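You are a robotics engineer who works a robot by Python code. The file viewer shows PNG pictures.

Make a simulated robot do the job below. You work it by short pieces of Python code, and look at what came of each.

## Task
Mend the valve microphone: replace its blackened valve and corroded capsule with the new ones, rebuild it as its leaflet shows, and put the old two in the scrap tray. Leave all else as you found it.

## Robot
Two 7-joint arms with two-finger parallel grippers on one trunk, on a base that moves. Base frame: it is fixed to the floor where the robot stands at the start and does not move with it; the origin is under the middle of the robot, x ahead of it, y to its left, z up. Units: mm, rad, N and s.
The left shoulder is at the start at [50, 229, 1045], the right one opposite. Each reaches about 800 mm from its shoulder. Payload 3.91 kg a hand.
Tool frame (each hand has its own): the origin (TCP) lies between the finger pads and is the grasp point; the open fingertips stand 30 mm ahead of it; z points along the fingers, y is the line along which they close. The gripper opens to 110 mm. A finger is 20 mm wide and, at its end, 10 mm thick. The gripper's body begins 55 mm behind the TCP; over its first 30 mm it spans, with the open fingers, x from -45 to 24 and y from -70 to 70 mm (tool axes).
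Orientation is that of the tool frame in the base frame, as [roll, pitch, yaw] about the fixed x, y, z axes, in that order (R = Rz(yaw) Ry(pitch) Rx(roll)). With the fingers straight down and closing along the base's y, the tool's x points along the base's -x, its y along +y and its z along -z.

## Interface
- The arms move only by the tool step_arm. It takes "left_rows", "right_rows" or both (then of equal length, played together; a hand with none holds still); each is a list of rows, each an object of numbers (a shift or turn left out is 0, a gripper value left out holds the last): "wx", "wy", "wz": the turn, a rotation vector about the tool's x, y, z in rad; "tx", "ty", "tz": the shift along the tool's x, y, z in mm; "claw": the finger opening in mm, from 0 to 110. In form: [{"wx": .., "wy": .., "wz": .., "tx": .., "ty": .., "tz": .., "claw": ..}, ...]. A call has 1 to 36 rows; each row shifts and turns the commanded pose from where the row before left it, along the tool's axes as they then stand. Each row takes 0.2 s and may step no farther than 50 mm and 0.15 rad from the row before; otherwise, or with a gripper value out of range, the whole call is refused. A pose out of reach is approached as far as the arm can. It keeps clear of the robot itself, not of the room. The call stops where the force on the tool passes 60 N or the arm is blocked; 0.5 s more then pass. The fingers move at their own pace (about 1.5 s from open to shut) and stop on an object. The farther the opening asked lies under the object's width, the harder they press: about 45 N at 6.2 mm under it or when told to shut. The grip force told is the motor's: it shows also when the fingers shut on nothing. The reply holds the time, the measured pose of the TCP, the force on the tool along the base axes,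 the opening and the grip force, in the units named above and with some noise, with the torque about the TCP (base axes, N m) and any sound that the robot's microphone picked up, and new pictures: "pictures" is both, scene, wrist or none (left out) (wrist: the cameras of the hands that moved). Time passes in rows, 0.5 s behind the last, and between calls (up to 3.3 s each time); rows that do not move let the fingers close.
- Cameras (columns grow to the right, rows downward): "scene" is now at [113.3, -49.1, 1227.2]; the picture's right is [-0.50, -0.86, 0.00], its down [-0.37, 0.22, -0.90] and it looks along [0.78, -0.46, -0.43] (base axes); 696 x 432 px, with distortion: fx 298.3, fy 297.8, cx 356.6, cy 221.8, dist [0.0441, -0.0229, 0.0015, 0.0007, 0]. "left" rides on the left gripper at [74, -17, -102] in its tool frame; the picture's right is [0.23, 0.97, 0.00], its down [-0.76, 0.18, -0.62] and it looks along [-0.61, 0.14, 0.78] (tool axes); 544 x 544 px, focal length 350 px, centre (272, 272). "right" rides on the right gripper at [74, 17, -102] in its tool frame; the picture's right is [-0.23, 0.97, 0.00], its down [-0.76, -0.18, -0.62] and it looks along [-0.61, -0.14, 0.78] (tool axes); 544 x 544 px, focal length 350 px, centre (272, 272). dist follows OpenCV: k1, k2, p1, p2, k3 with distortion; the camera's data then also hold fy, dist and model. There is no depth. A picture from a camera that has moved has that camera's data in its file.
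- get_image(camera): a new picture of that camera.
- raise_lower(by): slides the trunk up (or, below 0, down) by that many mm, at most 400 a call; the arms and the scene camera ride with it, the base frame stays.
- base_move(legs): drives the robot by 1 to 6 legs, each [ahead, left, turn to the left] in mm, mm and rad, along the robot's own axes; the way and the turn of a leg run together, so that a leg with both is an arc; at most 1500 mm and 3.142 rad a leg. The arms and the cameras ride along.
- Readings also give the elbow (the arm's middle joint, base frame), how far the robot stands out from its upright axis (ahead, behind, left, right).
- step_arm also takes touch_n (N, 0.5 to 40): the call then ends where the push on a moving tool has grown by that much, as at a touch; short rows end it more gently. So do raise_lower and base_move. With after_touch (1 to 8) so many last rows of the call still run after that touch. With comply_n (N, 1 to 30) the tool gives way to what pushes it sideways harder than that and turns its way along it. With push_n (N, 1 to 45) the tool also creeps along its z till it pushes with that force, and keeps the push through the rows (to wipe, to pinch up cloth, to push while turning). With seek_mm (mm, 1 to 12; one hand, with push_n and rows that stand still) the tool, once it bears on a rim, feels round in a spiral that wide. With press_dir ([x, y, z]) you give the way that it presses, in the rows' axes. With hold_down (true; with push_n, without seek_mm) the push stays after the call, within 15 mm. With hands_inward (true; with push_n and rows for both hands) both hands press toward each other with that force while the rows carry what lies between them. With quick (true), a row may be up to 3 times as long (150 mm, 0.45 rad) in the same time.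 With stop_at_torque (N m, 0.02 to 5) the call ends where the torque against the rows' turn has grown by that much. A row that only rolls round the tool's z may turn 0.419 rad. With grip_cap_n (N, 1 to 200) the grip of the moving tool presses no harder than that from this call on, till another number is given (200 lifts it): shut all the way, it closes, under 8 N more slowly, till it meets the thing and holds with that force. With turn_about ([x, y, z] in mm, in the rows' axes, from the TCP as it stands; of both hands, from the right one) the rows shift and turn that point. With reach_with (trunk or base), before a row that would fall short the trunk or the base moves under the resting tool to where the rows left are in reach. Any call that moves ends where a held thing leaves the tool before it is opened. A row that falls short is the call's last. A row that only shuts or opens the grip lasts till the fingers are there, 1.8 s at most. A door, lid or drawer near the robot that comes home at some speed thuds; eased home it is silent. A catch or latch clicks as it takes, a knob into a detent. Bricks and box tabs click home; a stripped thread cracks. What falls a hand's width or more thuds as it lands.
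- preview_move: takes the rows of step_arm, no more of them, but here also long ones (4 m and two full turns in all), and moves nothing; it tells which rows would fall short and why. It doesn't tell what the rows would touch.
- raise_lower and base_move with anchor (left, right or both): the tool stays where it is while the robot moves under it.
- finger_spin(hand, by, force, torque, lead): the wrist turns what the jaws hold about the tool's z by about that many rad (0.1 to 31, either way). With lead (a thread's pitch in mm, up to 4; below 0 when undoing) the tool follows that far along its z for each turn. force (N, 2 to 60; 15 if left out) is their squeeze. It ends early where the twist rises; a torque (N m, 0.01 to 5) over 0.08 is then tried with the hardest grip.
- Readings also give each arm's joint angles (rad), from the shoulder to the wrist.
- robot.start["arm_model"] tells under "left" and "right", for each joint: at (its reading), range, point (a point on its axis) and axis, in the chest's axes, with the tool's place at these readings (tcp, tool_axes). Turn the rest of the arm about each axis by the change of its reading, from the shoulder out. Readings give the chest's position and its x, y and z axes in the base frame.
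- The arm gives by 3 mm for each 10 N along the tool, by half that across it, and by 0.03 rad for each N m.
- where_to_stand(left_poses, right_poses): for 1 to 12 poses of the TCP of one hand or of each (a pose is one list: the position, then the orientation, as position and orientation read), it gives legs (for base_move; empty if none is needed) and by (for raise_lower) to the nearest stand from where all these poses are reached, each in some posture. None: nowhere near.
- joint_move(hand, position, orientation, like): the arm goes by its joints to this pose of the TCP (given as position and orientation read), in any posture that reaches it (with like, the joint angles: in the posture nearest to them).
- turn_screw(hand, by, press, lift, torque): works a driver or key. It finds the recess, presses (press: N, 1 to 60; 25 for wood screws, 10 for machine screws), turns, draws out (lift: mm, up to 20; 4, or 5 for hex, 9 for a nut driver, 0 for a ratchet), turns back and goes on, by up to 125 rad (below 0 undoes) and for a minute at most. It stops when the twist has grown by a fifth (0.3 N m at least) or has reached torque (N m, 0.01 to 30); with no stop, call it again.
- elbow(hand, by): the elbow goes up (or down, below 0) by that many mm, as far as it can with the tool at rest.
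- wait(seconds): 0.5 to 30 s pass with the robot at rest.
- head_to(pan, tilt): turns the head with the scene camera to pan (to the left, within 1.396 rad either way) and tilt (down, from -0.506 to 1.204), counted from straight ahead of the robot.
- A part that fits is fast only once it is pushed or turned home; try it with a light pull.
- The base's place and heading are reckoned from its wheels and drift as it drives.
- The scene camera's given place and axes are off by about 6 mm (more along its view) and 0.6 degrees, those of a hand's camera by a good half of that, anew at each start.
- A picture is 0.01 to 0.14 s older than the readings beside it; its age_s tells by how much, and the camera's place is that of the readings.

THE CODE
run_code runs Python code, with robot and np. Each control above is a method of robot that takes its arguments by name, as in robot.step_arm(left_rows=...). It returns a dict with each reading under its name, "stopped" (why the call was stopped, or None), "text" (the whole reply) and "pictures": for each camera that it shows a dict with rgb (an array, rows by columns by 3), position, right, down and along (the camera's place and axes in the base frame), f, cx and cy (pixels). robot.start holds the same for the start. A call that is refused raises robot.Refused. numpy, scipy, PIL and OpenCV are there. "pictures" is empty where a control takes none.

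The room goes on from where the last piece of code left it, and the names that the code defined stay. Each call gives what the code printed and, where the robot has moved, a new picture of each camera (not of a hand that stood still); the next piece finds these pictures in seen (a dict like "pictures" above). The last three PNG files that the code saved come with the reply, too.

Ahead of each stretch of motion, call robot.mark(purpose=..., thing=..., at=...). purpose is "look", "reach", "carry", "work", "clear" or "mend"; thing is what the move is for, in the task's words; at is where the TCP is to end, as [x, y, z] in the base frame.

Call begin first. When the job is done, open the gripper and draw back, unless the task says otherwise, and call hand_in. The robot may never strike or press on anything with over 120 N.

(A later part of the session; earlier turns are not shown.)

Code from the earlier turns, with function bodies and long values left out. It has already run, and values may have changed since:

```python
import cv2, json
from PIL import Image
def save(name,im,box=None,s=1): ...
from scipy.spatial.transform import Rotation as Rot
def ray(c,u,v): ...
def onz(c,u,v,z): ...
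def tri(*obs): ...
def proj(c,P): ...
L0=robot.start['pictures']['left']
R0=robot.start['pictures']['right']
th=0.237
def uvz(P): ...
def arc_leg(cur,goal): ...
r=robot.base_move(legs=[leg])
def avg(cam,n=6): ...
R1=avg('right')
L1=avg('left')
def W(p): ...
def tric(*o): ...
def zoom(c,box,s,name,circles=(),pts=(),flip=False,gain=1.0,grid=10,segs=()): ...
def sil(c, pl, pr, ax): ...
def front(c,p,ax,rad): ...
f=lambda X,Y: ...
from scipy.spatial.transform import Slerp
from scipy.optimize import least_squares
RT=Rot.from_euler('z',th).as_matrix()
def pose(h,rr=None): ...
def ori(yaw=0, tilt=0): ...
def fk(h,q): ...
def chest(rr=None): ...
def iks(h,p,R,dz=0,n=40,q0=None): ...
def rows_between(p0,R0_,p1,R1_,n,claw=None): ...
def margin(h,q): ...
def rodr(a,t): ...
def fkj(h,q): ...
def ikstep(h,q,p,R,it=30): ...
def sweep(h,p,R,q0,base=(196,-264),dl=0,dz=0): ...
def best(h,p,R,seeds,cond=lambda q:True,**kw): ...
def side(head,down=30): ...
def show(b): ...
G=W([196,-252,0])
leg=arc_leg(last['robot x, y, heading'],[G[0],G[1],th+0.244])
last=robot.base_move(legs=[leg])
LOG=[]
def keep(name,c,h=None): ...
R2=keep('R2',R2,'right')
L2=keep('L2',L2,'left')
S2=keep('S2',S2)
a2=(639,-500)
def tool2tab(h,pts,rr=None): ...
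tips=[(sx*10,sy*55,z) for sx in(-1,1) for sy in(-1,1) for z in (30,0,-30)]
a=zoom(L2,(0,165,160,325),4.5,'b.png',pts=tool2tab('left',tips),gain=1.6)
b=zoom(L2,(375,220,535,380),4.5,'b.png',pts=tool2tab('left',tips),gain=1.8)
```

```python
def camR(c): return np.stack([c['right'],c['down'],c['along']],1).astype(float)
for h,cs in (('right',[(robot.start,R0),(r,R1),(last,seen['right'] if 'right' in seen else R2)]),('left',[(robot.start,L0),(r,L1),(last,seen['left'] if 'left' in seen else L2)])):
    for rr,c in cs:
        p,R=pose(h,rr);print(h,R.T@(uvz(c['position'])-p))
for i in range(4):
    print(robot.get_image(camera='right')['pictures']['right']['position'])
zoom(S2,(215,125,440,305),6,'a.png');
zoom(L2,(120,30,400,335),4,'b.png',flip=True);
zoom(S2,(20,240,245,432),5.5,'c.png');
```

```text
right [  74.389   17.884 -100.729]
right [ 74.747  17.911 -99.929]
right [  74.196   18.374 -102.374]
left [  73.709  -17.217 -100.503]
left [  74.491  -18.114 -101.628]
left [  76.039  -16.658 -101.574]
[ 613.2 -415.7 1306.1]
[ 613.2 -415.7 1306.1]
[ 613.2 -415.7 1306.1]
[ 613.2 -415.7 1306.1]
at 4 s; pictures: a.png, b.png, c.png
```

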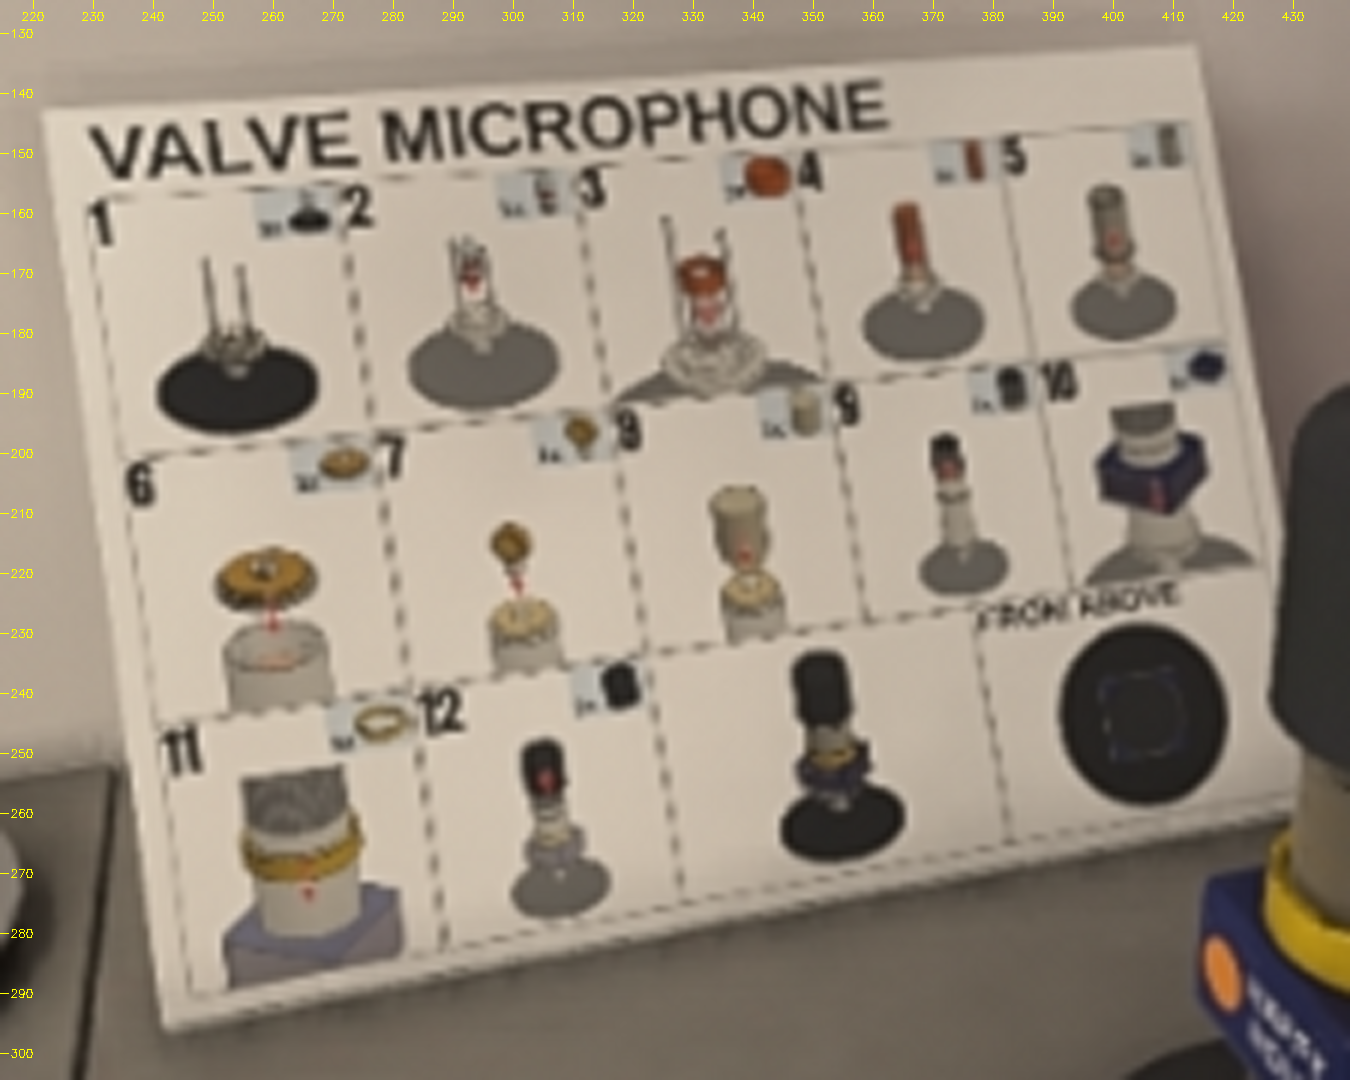

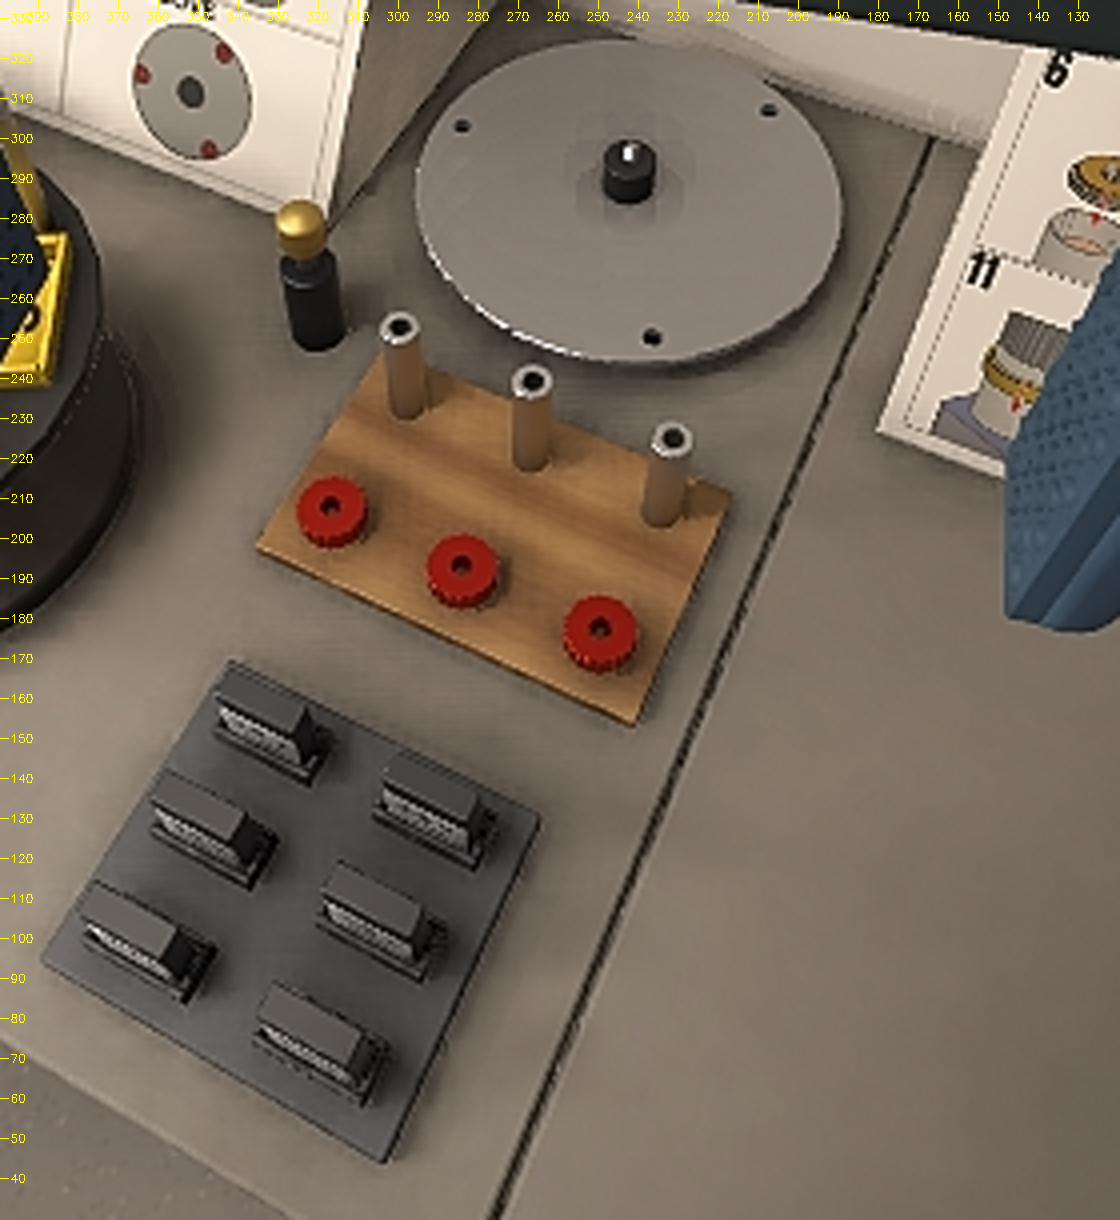

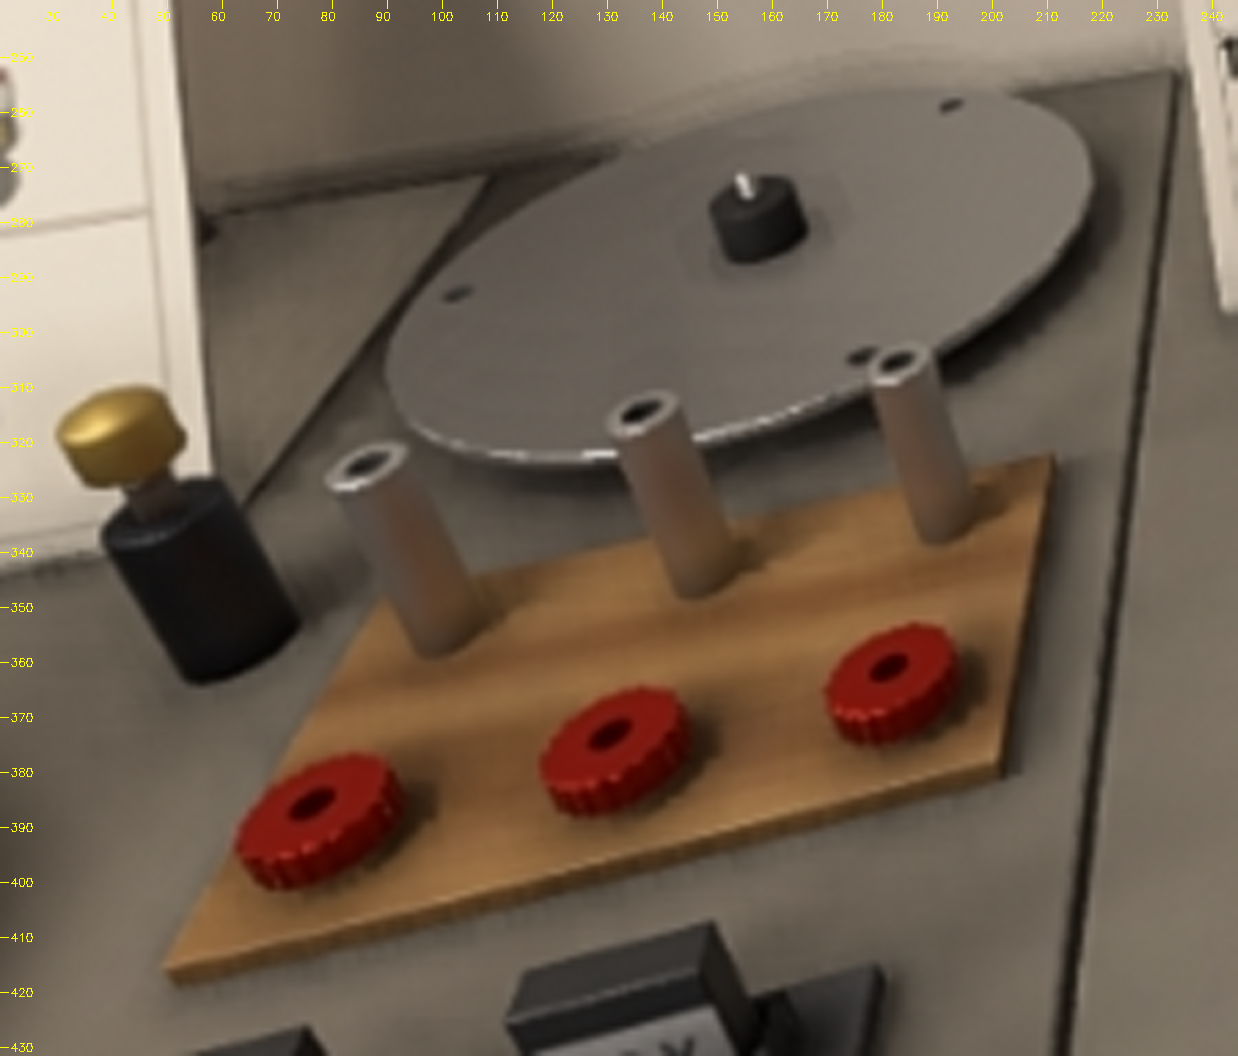

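```python
def mount(h):
    s=1 if h=='right' else -1;a=np.radians(13.1)*s;e=np.radians(38.55)
    rt=np.array([-np.sin(a),np.cos(a),0]);al=np.array([-np.cos(a)*np.sin(e),-np.sin(a)*np.sin(e),np.cos(e)]);dn=np.cross(al,rt)
    return np.array([74.3,17.3*s,-101.6]),np.stack([rt,dn,al],1)
def tool_from_cam(h,c):
    t,Rm=mount(h);Rc=RT.T@camR(c);u_,_,vt=np.linalg.svd(Rc);R=(u_@vt)@Rm.T
    return RT.T@np.array(c['position'])-R@t,R
def now(h): return tool_from_cam(h,robot.get_image(camera=h)['pictures'][h])
for h in('left','right'):
    a,b=now(h);c,d=pose(h);print(a,c,Rot.from_matrix(b.T@d).as_rotvec())
def plan(p0,R0_,wps,step=30,rot=0.12,rad=25,ease=True):
    # wps: list of (pos, R or None, claw or None); corners are rounded by rad
    P=[np.array(p0,float)];Rs=[R0_];cl=[None]
    for w in wps:
        P.append(np.array(w[0],float));Rs.append(w[1] if len(w)>1 and w[1] is not None else Rs[-1]);cl.append(w[2] if len(w)>2 else None)
    L=[max(np.linalg.norm(P[i+1]-P[i]),np.linalg.norm(Rot.from_matrix(Rs[i].T@Rs[i+1]).as_rotvec())*step/rot,1e-3) for i in range(len(wps))]
    S=np.r_[0,np.cumsum(L)];P=np.array(P);sl=Slerp(S,Rot.from_matrix(np.array(Rs)))
    lin=lambda s:np.array([np.interp(s,S,P[:,k]) for k in range(3)])
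    def pos(s):
        for i in range(1,len(S)-1):
            q=min(rad,L[i-1]/2,L[i]/2)
            if abs(s-S[i])<q:
                t=(s-S[i]+q)/(2*q);return (1-t)**2*lin(S[i]-q)+2*t*(1-t)*P[i]+t*t*lin(S[i]+q)
        return lin(s)
    n=1
    while True:
        w=np.ones(n)
        if ease and n>=3: w[0]=0.5;w[-1]=0.35
        if ease and n>=5: w[-2]=0.7
        if S[-1]/w.sum()<=step: break
        n+=1
    ss=np.minimum(np.cumsum(w)/w.sum()*S[-1],S[-1]);rows=[];p=P[0];R=Rs[0];sp=0
    for s in ss:
        q=pos(s);Q=sl(s).as_matrix();t=R.T@(q-p);wv=Rot.from_matrix(R.T@Q).as_rotvec()
        row=dict(tx=t[0],ty=t[1],tz=t[2],wx=wv[0],wy=wv[1],wz=wv[2])
        i=int(np.searchsorted(S,sp,side='right'));i=min(i,len(cl)-1)
        if cl[i] is not None: row['claw']=cl[i]
        rows.append({k:float(v) for k,v in row.items()});p,R,sp=q,Q,s
    return rows
def rep(h):
    p,R=now(h)
    print(h,'t',last['time_s'],'p',p.round(1),'z',R[:,2].round(3),'y',R[:,1].round(3),'F',(RT.T@np.array(last[h+'_wrist_force'])).round(1),'T',(RT.T@np.array(last[h+'_wrist_torque'])).round(2),'w',last[h+'_gripper_width'],'g',last[h+'_gripper_force'],'elb',uvz(np.array(last[h+'_elbow'])).round(0),'chz',last['chest position'][2],'stop',last['stopped'])
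    for ln in last['text'].split('\n'):
        if not ln.startswith(('time_s','left_','right_','trunk travel','robot x','stands out','chest','head pan')): print('   >',ln)
def go(h,wps,step=30,rot=0.12,rad=25,ease=True,pre=(),post=(),check=True,**kw):
    global last
    p,R=now(h);rows=list(pre)+plan(p,R,wps,step,rot,rad,ease)+list(post)
    if check:
        x=robot.preview_move(**{h+'_rows':rows})
        if 'every row is in reach' not in x['text']: raise RuntimeError(x['text'])
    last=robot.step_arm(**{h+'_rows':rows},**kw);rep(h);return last
def mark(pu,th_,p): robot.mark(purpose=pu,thing=th_,at=[round(float(x),1) for x in W(p)])
DOWN=ori(-90)
mark('reach','foam windscreen',(638,-501,1068))
go('right',[((638,-501,1142),DOWN)],rot=0.14)
print(last['right_joint angles'])
R3=keep('R3',avg('right',4),'right')
```

```text
[ 533.169 -153.074 1282.167] [ 534.867 -153.264 1282.1  ] [-0.001  0.002  0.001]
[ 574.651 -547.058 1204.434] [ 574.86  -548.194 1203.7  ] [ 0.001 -0.    -0.   ]
right t 7.7 p [ 637.9 -500.6 1143.1] z [ 0.    -0.001 -1.   ] y [1. 0. 0.] F [ 0.1 -0.3  0.8] T [-0.04  0.04 -0.01] w 110.0 g 0.1 elb [ 384. -652. 1278.] chz 1044.6 stop None
   > right joints allow a turn about the tool's z of: [4.014, -2.269]
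[-0.07, 2.409, 0.374, 1.637, -0.712, 1.702, -1.002]
at 8 s; pictures: scene, right
```

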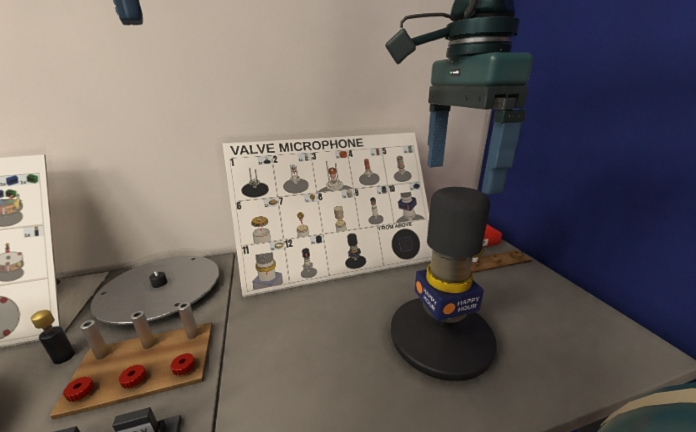

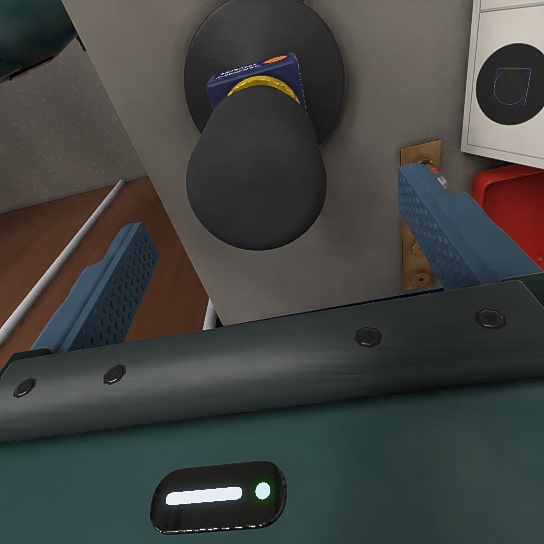

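```python
a2=(638,-501)
zoom(R3,(175,0,355,260),4.5,'a.png',circles=[(*a2,850,83),(*a2,962,33),(*a2,1075,37)],gain=1.6)
zoom(R3,(390,0,544,300),4,'b.png',gain=1.3);
```

```text
at 8 s; pictures: a.png, b.png
```

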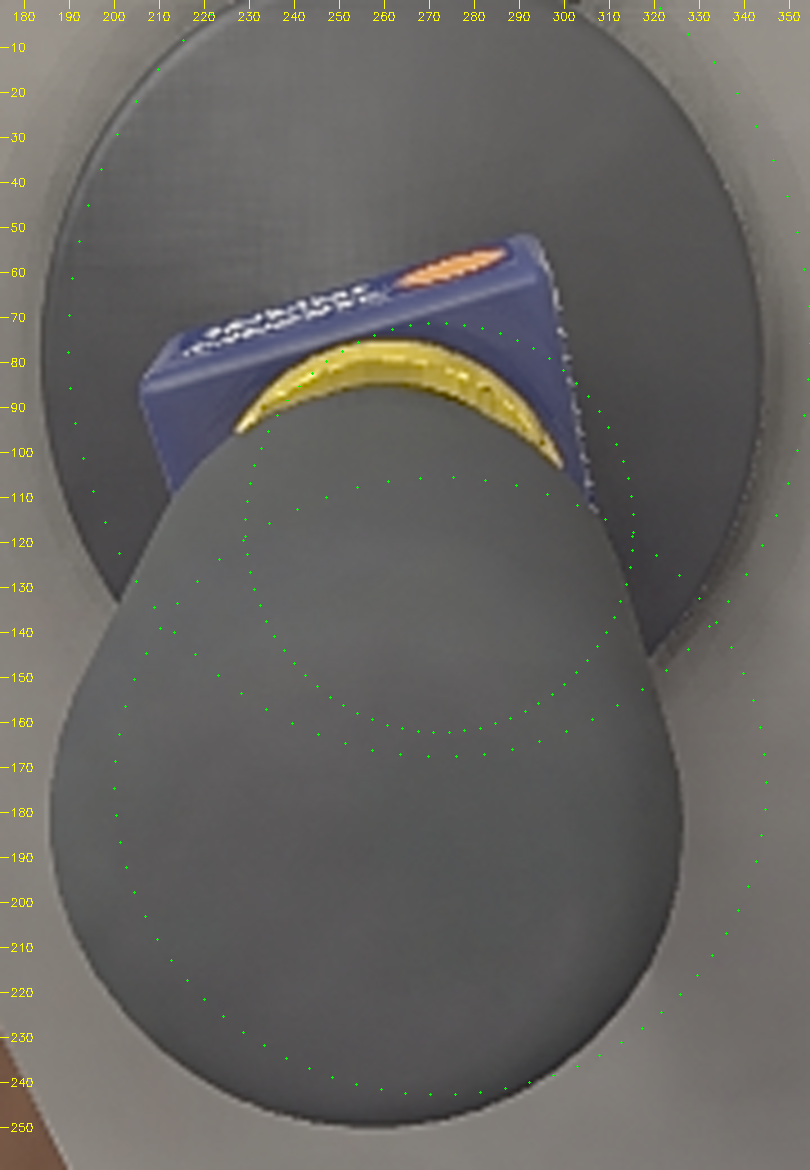

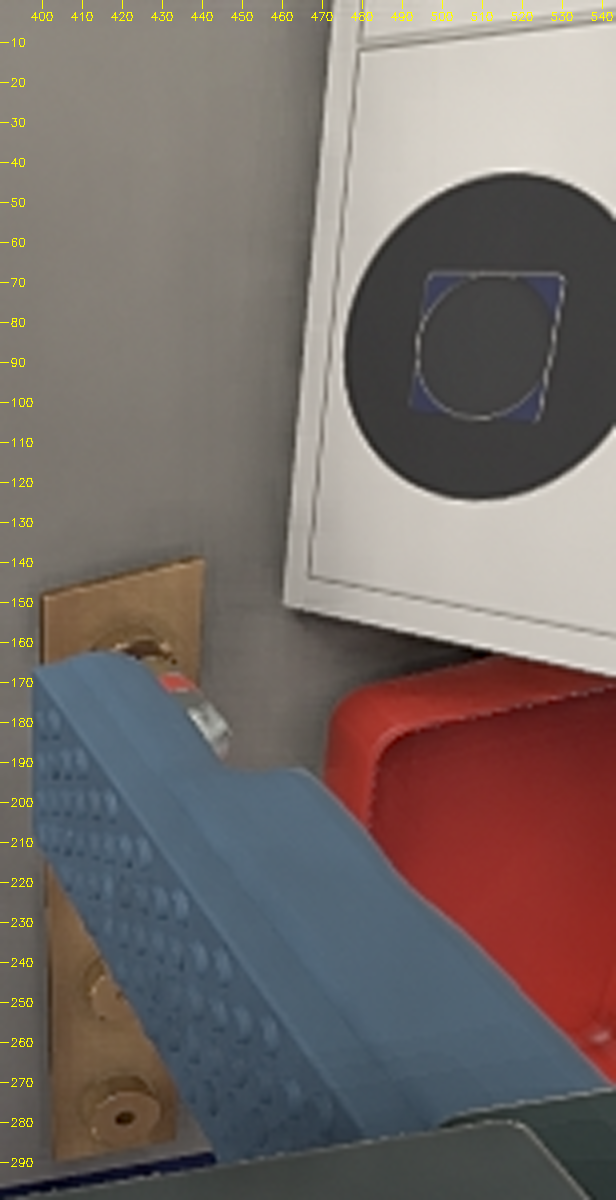

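```python
CORR={k:np.zeros(6) for k in('left','right','scene')}
def kind(c): return 'scene' if 'dist' in c else c['hand']
def fixc(c,x=None):
    x=CORR[kind(c)] if x is None else x
    Rc=camR(c);u_,_,vt=np.linalg.svd(Rc);Rc=u_@vt
    d=dict(c);d['position']=np.array(c['position'])+Rc@x[:3];Rn=Rc@cv2.Rodrigues(np.array(x[3:]))[0]
    d['right'],d['down'],d['along']=Rn.T;return d
def toolcam(h,x):
    t,Rm=mount(h);return fixc(dict(position=t,right=Rm[:,0],down=Rm[:,1],along=Rm[:,2],f=350,cx=272,cy=272,hand=h),x)
TIP={'right':[((10,-55,30),(140.3,221)),((-10,-55,30),(159.3,256)),((10,55,30),(397.7,166.5)),((-10,55,30),(397.8,209.5))],
     'left':[((10,-55,30),(148,180)),((-10,-55,30),(148,222.5)),((10,55,30),(407,233)),((-10,55,30),(388.5,267.5))]}
fl=lambda X,Y:(400-X/4-.5,335-Y/4-.5);fs=lambda X,Y:(20+X/5.5-.5,240+Y/5.5-.5)
TP={}
for i,(a,b) in enumerate([((462,126),(457,293)),((769,110),(951,105)),((652,337),(862,356)),((400,327),(366,464)),((533,380),(642,412)),((673,437),(897,361)),((330,506),(311,803)),((461,565),(610,734)),((600,627),(889,666)),((257,546),(163,968)),((633,722),(1002,762)),((733,494),(1053,456))]):
    TP['n%d'%i]=[(L2,*fl(*a)),(S2,*fs(*b))]
TP['leafBL']=[(L2,*fl(878,430)),(S2,242.3,295.8)]
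TP['above']=[(R2,272.6,283.3),(S2,405,243.4),(R3,511,86)]
TP['sock4']=[(R2,111.2,237.2),(S2,515.2,252),(R3,420.5,278.8)]
TP['bFR']=[(R2,93.5,221.2),(S2,530.5,259.3),(R3,403,289.3)]
TP['leafBR']=[(R2,229.3,256.7),(R3,460.7,151)]
TP['frBR']=[(R2,234.8,260.7),(R3,467,143.3)]
TP['frdiv']=[(R2,309.7,260.7),(R3,479.3,12),(S2,382.7,264.5)]
TP['bBL']=[(R2,240.4,245),(R3,440.3,139.3)]
TP['bFL']=[(R2,238.5,221.2),(R3,400.3,148.7)]
TP['f_tFL']=[(R2,353.8,127),(S2,439.5,299),(R3,205.7,86.5)]
TP['f_tFR']=[(R2,282.5,127.3),(S2,483,289.3)]
TP['f_bFL']=[(R2,346,114.8),(S2,437.3,320.8),(R3,213,74)]
TP['f_bFR']=[(R2,281,115),(S2,478.5,310)]
TP['f_tBL']=[(S2,415.3,271),(R3,297,60)]
TP['f_bBL']=[(S2,414,291.5),(R3,293,51.5)]
def BA(verbose=True):
    names=list(TP);X0=np.array([tri(*[(fixc(c),u,v) for c,u,v in TP[n]])[0] for n in names]);ks=['left','right','scene']
    def res(x):
        cr={k:x[6*i:6*i+6]*[1,1,1,.01,.01,.01] for i,k in enumerate(ks)};X=x[18:].reshape(-1,3);o=[];cache={}
        for n,P in zip(names,X):
            for c,u,v in TP[n]:
                if id(c) not in cache: cache[id(c)]=fixc(c,cr[kind(c)])
                o+=list((proj(cache[id(c)],P)-[u,v])/0.6)
        for h in TIP:
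            tc=toolcam(h,cr[h])
            for P,uv in TIP[h]: o+=list((proj(tc,P)-uv)/1.2)
        for k in ks:
            s=(2.5,0.005) if k!='scene' else (5,0.009);o+=list(cr[k][:3]/s[0])+list(cr[k][3:]/s[1])
        return np.array(o)
    o=least_squares(res,np.r_[np.concatenate([CORR[k]/[1,1,1,.01,.01,.01] for k in ks]),X0.ravel()],loss='soft_l1')
    for i,k in enumerate(ks): CORR[k]=o.x[6*i:6*i+6]*[1,1,1,.01,.01,.01]
    X={n:uvz(P) for n,P in zip(names,o.x[18:].reshape(-1,3))}
    if verbose:
        print({k:(v[:3].round(1),np.degrees(v[3:]).round(2)) for k,v in CORR.items()},'rms',np.sqrt(np.mean(o.fun**2)))
        for n in names: print(n,X[n].round(1),[np.linalg.norm(proj(fixc(c),W(X[n]))-[u,v]).round(1) for c,u,v in TP[n]])
        for h in TIP: print(h,[(proj(toolcam(h,CORR[h]),P)-uv).round(1) for P,uv in TIP[h]])
    return X
X=BA()
```

```text
{'left': (array([-2.1, -3.1, -0.3]), array([ 0.08, -0.32,  0.07])), 'right': (array([ 2. ,  1.9, -1.4]), array([-0.09, -0.06, -0.1 ])), 'scene': (array([ 0.2, -1.5,  9.3]), array([-0.1 ,  0.02,  0.15]))} rms 0.45571938168583886
n0 [894.5  52.  862.7] [np.float64(0.0), np.float64(0.0)]
n1 [979.9 -82.7 860. ] [np.float64(0.0), np.float64(0.0)]
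n2 [817.5 -86.5 863.9] [np.float64(0.0), np.float64(0.0)]
n3 [740.2  -3.1 914.8] [np.float64(0.0), np.float64(0.0)]
n4 [742.7 -62.6 913.6] [np.float64(0.0), np.float64(0.0)]
n5 [ 743.4 -122.6  914.6] [np.float64(0.0), np.float64(0.0)]
n6 [675.8  -4.5 870.7] [np.float64(0.0), np.float64(0.0)]
n7 [677.5 -64.2 870.1] [np.float64(0.1), np.float64(0.0)]
n8 [ 679.1 -124.1  870.2] [np.float64(0.1), np.float64(0.1)]
n9 [652.4  18.9 855.3] [np.float64(0.5), np.float64(0.2)]
n10 [ 658.2 -149.2  851.3] [np.float64(0.4), np.float64(0.3)]
n11 [ 766.7 -146.9  851.7] [np.float64(0.1), np.float64(0.1)]
leafBL [ 828.1 -192.6  848.2] [np.float64(0.2), np.float64(0.2)]
above [ 852.2 -541.   893.8] [np.float64(0.1), np.float64(0.2), np.float64(0.1)]
sock4 [ 789.4 -783.9  866.5] [np.float64(0.1), np.float64(0.2), np.float64(0.3)]
bFR [ 768.2 -808.2  856.3] [np.float64(0.2), np.float64(0.2), np.float64(0.1)]
leafBR [ 830.9 -610.9  855.3] [np.float64(0.2), np.float64(0.1)]
frBR [ 835.  -601.6  859.7] [np.float64(0.1), np.float64(0.0)]
frdiv [ 831.7 -482.2  861.5] [np.float64(0.1), np.float64(0.1), np.float64(0.5)]
bBL [ 807.6 -592.1  855.7] [np.float64(0.2), np.float64(0.1)]
bFL [ 765.1 -593.1  855.2] [np.float64(0.0), np.float64(0.0)]
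f_tFL [ 597.2 -468.5  962. ] [np.float64(0.7), np.float64(1.0), np.float64(0.9)]
f_tFR [ 599.2 -535.8  960.5] [np.float64(0.3), np.float64(0.4)]
f_bFL [ 597.2 -468.4  921.8] [np.float64(0.5), np.float64(0.9), np.float64(1.2)]
f_bFR [ 598.1 -536.3  923.8] [np.float64(0.4), np.float64(0.5)]
f_tBL [ 665.3 -468.   959.3] [np.float64(0.5), np.float64(0.2)]
f_bBL [ 664.3 -467.1  921.3] [np.float64(0.3), np.float64(0.1)]
right [array([ 0.3, -0.1]), array([0.5, 0.8]), array([-0.2, -0.3]), array([0.1, 0.7])]
left [array([ 0.4, -0.8]), array([0., 0.]), array([ 0.2, -0.1]), array([-0.8,  0.8])]
at 8 s; pictures: none, as the robot has not moved
```

```python
a2=(631.3,-502)
cs=[(*a2,858,81),(*a2,972,32.5),(*a2,1024,35),(*a2,1082,35),(*a2,1097,22)]
a=zoom(fixc(R3),(175,0,355,260),4,'a.png',circles=cs,gain=1.6)
b=zoom(fixc(R2),(220,30,400,290),4,'b.png',circles=cs,gain=1.6)
Image.fromarray(np.hstack([a,b])).save('a.png')
zoom(fixc(S2),(380,180,545,390),5,'b.png',circles=cs,gain=1.5);
```

```text
at 8 s; pictures: a.png, b.png
```

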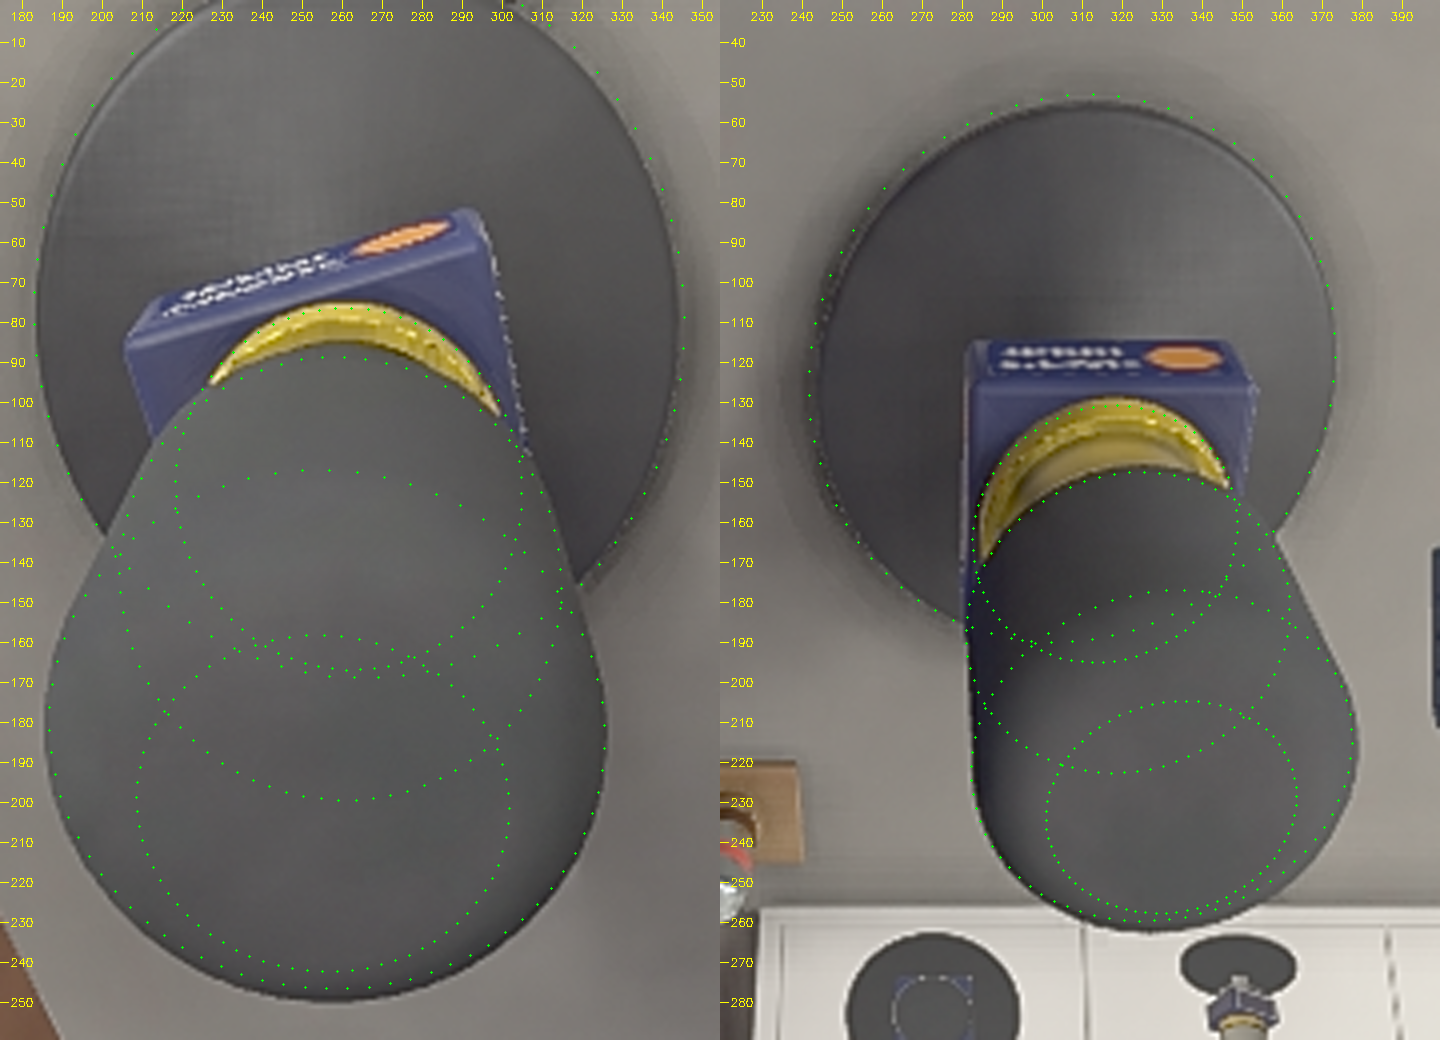

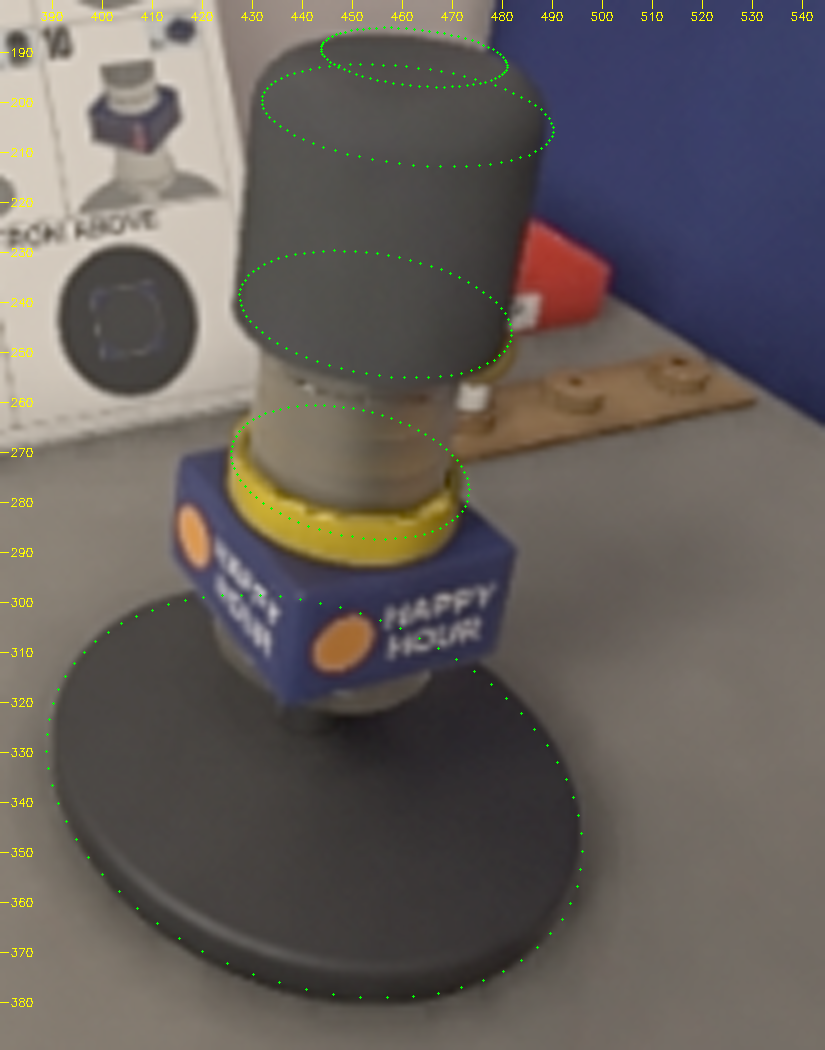

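```python
AX=np.array([631.4,-501.8])
def A(z,du=0,dv=0): return (AX[0]+du,AX[1]+dv,z)
def grip(h,w,cap=None,n=1,**kw):
    global last
    if cap is not None: kw['grip_cap_n']=cap
    last=robot.step_arm(**{h+'_rows':[dict(claw=float(w))]+[{} for _ in range(n-1)]},**kw);rep(h);return last
mark('reach','foam windscreen',A(1068))
go('right',[(A(1120),DOWN,86),(A(1068),DOWN,86)],step=22)
R4=keep('R4',avg('right',3),'right')
grip('right',0,cap=12,n=3)
GP={}
GP['foam']=now('right')
R5=keep('R5',avg('right',3),'right')
```

```text
right t 9.1 p [ 632.3 -502.8 1066.6] z [-0.    -0.002 -1.   ] y [ 1. -0. -0.] F [-0.6 -0.3  0.1] T [ 0.03 -0.02 -0.02] w 86.1 g 0.1 elb [ 385. -674. 1257.] chz 1044.6 stop None
   > right joints allow a turn about the tool's z of: [4.014, -2.269]
right t 10.9 p [ 632.7 -503.1 1066.6] z [-0.    -0.002 -1.   ] y [ 1. -0. -0.] F [ 1.   0.3 -0.4] T [-0.02 -0.01 -0.01] w 71.7 g 13.3 elb [ 385. -674. 1257.] chz 1044.6 stop None
   > right joints allow a turn about the tool's z of: [4.014, -2.269]
at 11 s; pictures: scene, right
```

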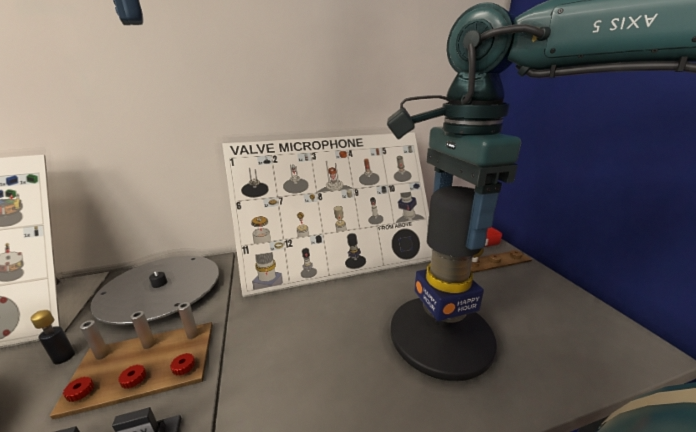

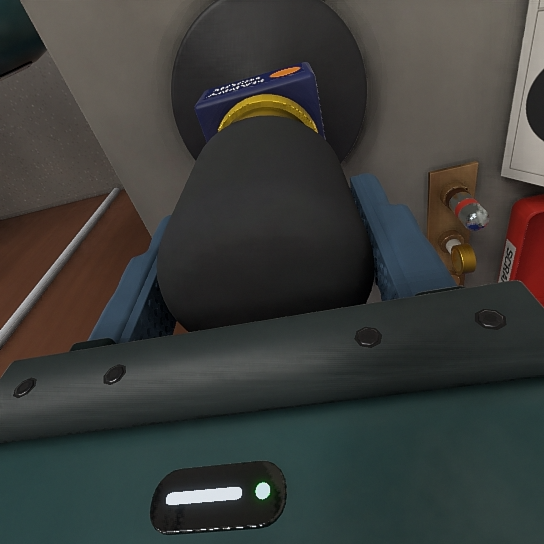

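```python
CMD={'right':(np.array(A(1068))+[0.1,-0.4,-1.1],DOWN),'left':now('left')}
def go(h,wps,step=30,rot=0.12,rad=25,ease=True,pre=(),post=(),check=True,**kw):
    global last
    p,R=CMD[h];rows=list(pre)+plan(p,R,wps,step,rot,rad,ease)+list(post)
    if check:
        x=robot.preview_move(**{h+'_rows':rows})
        if 'every row is in reach' not in x['text']: raise RuntimeError(x['text'])
    last=robot.step_arm(**{h+'_rows':rows},**kw);rep(h)
    Rn=R
    for w in wps:
        if len(w)>1 and w[1] is not None: Rn=w[1]
    m=now(h)
    if last['stopped'] or any(k in kw for k in('push_n','comply_n')): CMD[h]=m
    else:
        CMD[h]=(np.array(wps[-1][0],float),Rn);print('   err',(m[0]-CMD[h][0]).round(1),np.degrees(Rot.from_matrix(m[1]@Rn.T).as_rotvec()).round(2))
    return last
def rep(h):
    p,R=now(h)
    print(h,'t',last['time_s'],'p',p.round(1),'rd',pose(h)[0].round(1),'F',(RT.T@np.array(last[h+'_wrist_force'])).round(1),'T',(RT.T@np.array(last[h+'_wrist_torque'])).round(2),'w',last[h+'_gripper_width'],'g',last[h+'_gripper_force'],'elb',uvz(np.array(last[h+'_elbow'])).round(0),'chz',last['chest position'][2],'stop',last['stopped'])
    for ln in last['text'].split('\n'):
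        if not ln.startswith(('time_s','left_','right_','trunk travel','robot x','stands out','chest','head pan')) and 'joints allow' not in ln: print('   >',ln)
def up(h,dz): return CMD[h][0]+[0,0,dz]
GC={'foam':CMD['right']}
mark('carry','foam windscreen',(540,-690,897))
go('right',[(up('right',88),)],step=20,touch_n=6)
```

```text
right t 14.9 p [ 629.  -504.  1154.6] rd [ 628.7 -503.8 1155.4] F [ 0.4  0.4 -0.1] T [0. 0. 0.] w 71.7 g 13.3 elb [ 374. -653. 1280.] chz 1044.6 stop None
   err [-2.5 -1.8 -0.3] [-0.06  0.    0.06]
at 15 s; pictures: scene, right
```

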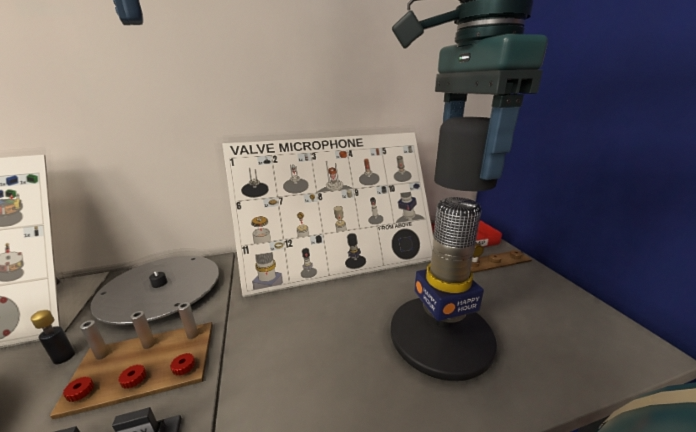

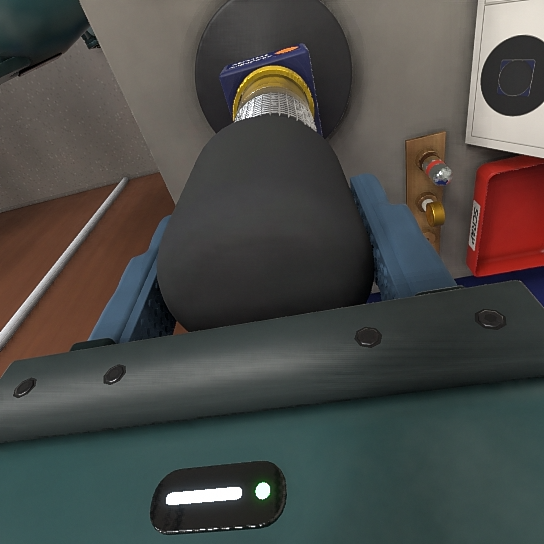

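```python
R6=keep('R6',avg('right',4),'right')
print(last['text'])
pts=[X[k] for k in ('leafBR','frBR','bBL','bFL','above','f_tFL','f_tBL','f_bBL')]
ims=[]
for c in (R4,R6):
    ims.append(zoom(fixc(c),(395,20,544,220),4.5,'a.png',pts=pts,gain=1.3))
Image.fromarray(np.hstack(ims)).save('a.png')
ims=[]
for c in (R4,R5,R6):
    ims.append(zoom(fixc(c),(165,0,375,150),3.5,'b.png',pts=pts,gain=1.5))
Image.fromarray(np.vstack(ims)).save('b.png')
for c in (R3,R4,R5,R6): print(c['name'],tool_from_cam('right',c)[0],c['tool'][0])
cp,cR=chest();a,b,P=fk('right',last['right_joint angles']);print(cR@a+cp,cp)
```

```text
time_s: 14.9
left_position: [554.5, -23.2, 1281.8]
left_orientation: [-3.14, 0.0, -2.657]
left_wrist_force: [0.1, 0.6, -0.4]
left_wrist_torque: [-0.03, 0.02, 0.01]
left_gripper_width: 110.1
left_gripper_force: 0.0
left_joint angles: [2.749, 0.002, -2.061, 0.906, -0.384, 2.011, -2.265]
left_elbow: [307.8, 70.5, 1326.5]
right_position: [729.4, -342.1, 1155.4]
right_orientation: [-3.141, 0.002, 1.809]
right_wrist_force: [0.3, 0.5, -0.1]
right_wrist_torque: [0.0, 0.0, 0.0]
right_gripper_width: 71.7
right_gripper_force: 13.3
right_joint angles: [-0.038, 2.407, 0.384, 1.63, -0.702, 1.744, -0.998]
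right_elbow: [517.0, -546.6, 1280.2]
right joints allow a turn about the tool's z of: [4.014, -2.269]
trunk travel left (down, up): [-265.0, 238.0]
robot x, y, heading: [248.5, -202.1, 0.48]
stands out: [419.0, 295.0, 295.0, 502.0]
chest position: [248.6, -198.2, 1044.6]
chest axes: [[0.8858, 0.464, 0.0001], [-0.464, 0.8858, -0.0001], [-0.0001, 0.0, 1.0]]
head pan, tilt: [-0.529, 0.445]
R3 [ 637.864 -500.583 1143.107] [ 638.535 -500.511 1142.6  ]
R4 [ 632.257 -502.793 1066.556] [ 634.094 -503.142 1065.6  ]
R5 [ 632.671 -503.062 1066.628] [ 634.509 -503.551 1065.8  ]
R6 [ 628.965 -504.049 1154.577] [ 628.69  -503.791 1155.4  ]
[ 628.163 -502.606 1155.387] [ 195.116 -251.028 1044.6  ]
at 15 s; pictures: a.png, b.png
```

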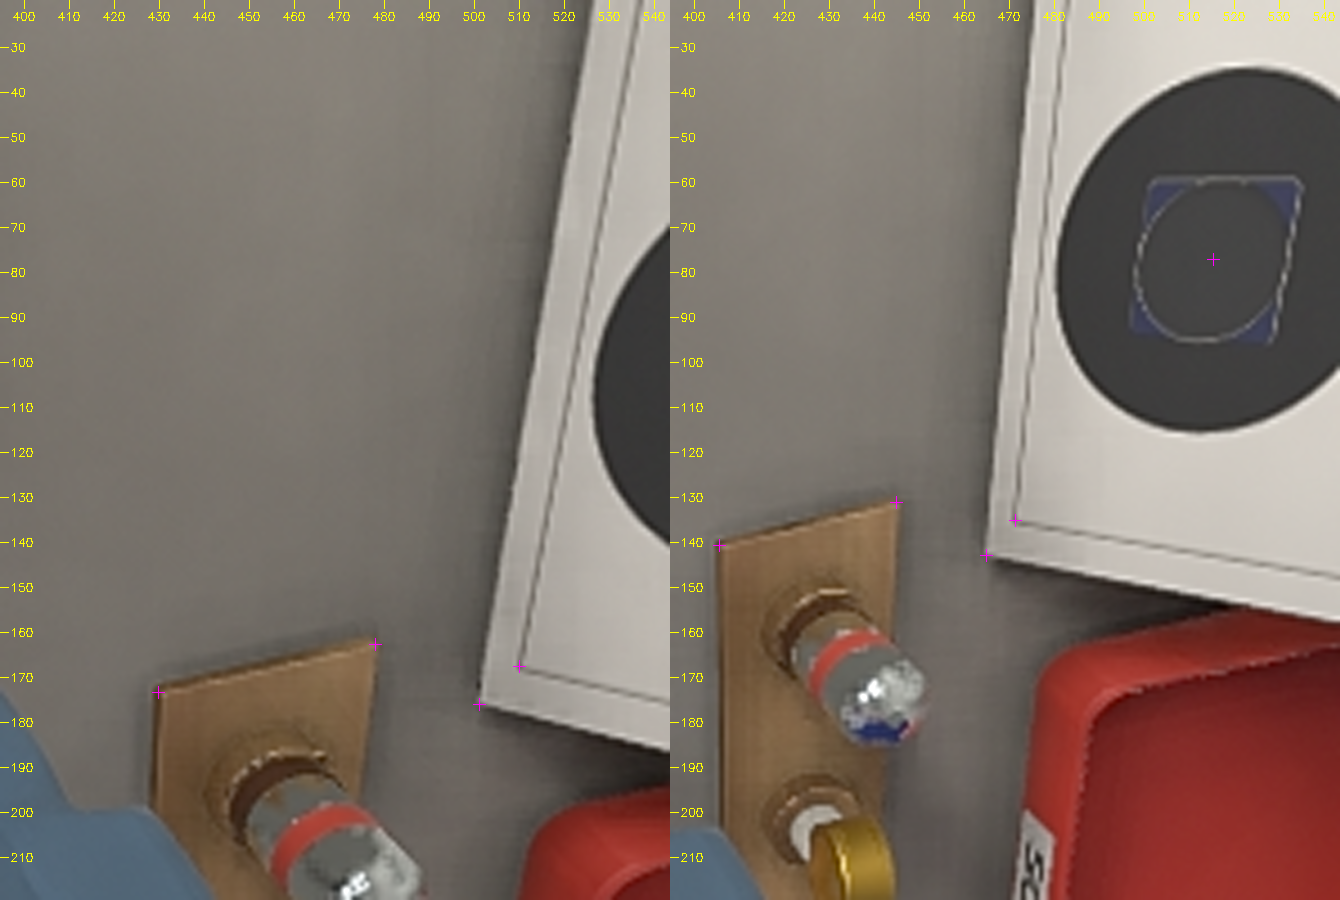

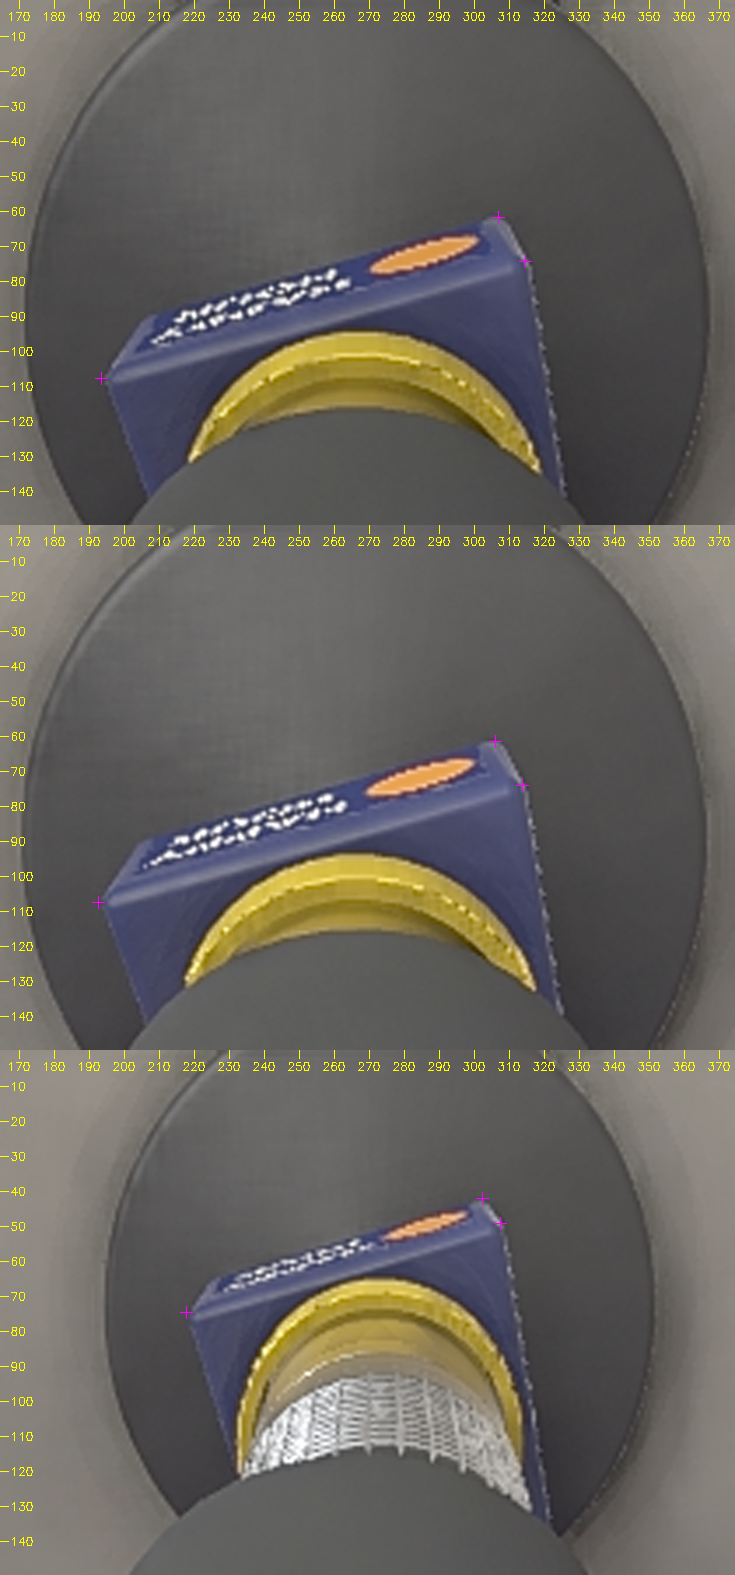

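```python
HIST=[]
_go=go
def go(h,wps,**kw):
    c0=CMD[h];r_=_go(h,wps,**kw)
    HIST.append(dict(h=h,c0=c0[0],cmd=np.array(wps[-1][0],float),true=now(h)[0],rd=pose(h)[0],q=np.array(last[h+'_joint angles']),stop=last['stopped']));return r_
PK={'foam':(750,-385)}
mark('carry','foam windscreen',(*PK['foam'],896))
go('right',[((*PK['foam'],1155),),((*PK['foam'],904),)],step=35,rad=70)
print(last['right_joint angles'])
go('right',[((*PK['foam'],888),)],step=1.6,ease=False,touch_n=2)
```

```text
right t 18.1 p [ 749.5 -384.5  907.1] rd [ 748.5 -386.1  906.5] F [-0.2  1.2 -0.3] T [ 0.    0.01 -0.01] w 71.7 g 13.2 elb [ 550. -591. 1181.] chz 1043.1 stop None
   err [-0.5  0.5  3.1] [-0.11 -0.1  -0.07]
[-0.937, 2.454, 0.782, 1.574, -1.072, 1.258, -0.714]
right t 20.0 p [ 749.8 -385.   895.4] rd [ 751.1 -385.2  896. ] F [-0.7  0.1  0.8] T [0.01 0.01 0.01] w 71.7 g 13.1 elb [ 550. -591. 1177.] chz 1043.0 stop stopped in row 7 (right hand): the force on the tool changed by as much as was asked; the commanded pose now lies on the row's line, as far along as the tool got
   > stopped in row 7 (right hand): the force on the tool changed by as much as was asked; the commanded pose now lies on the row's line, as far along as the tool got
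at 20 s; pictures: scene, right
```

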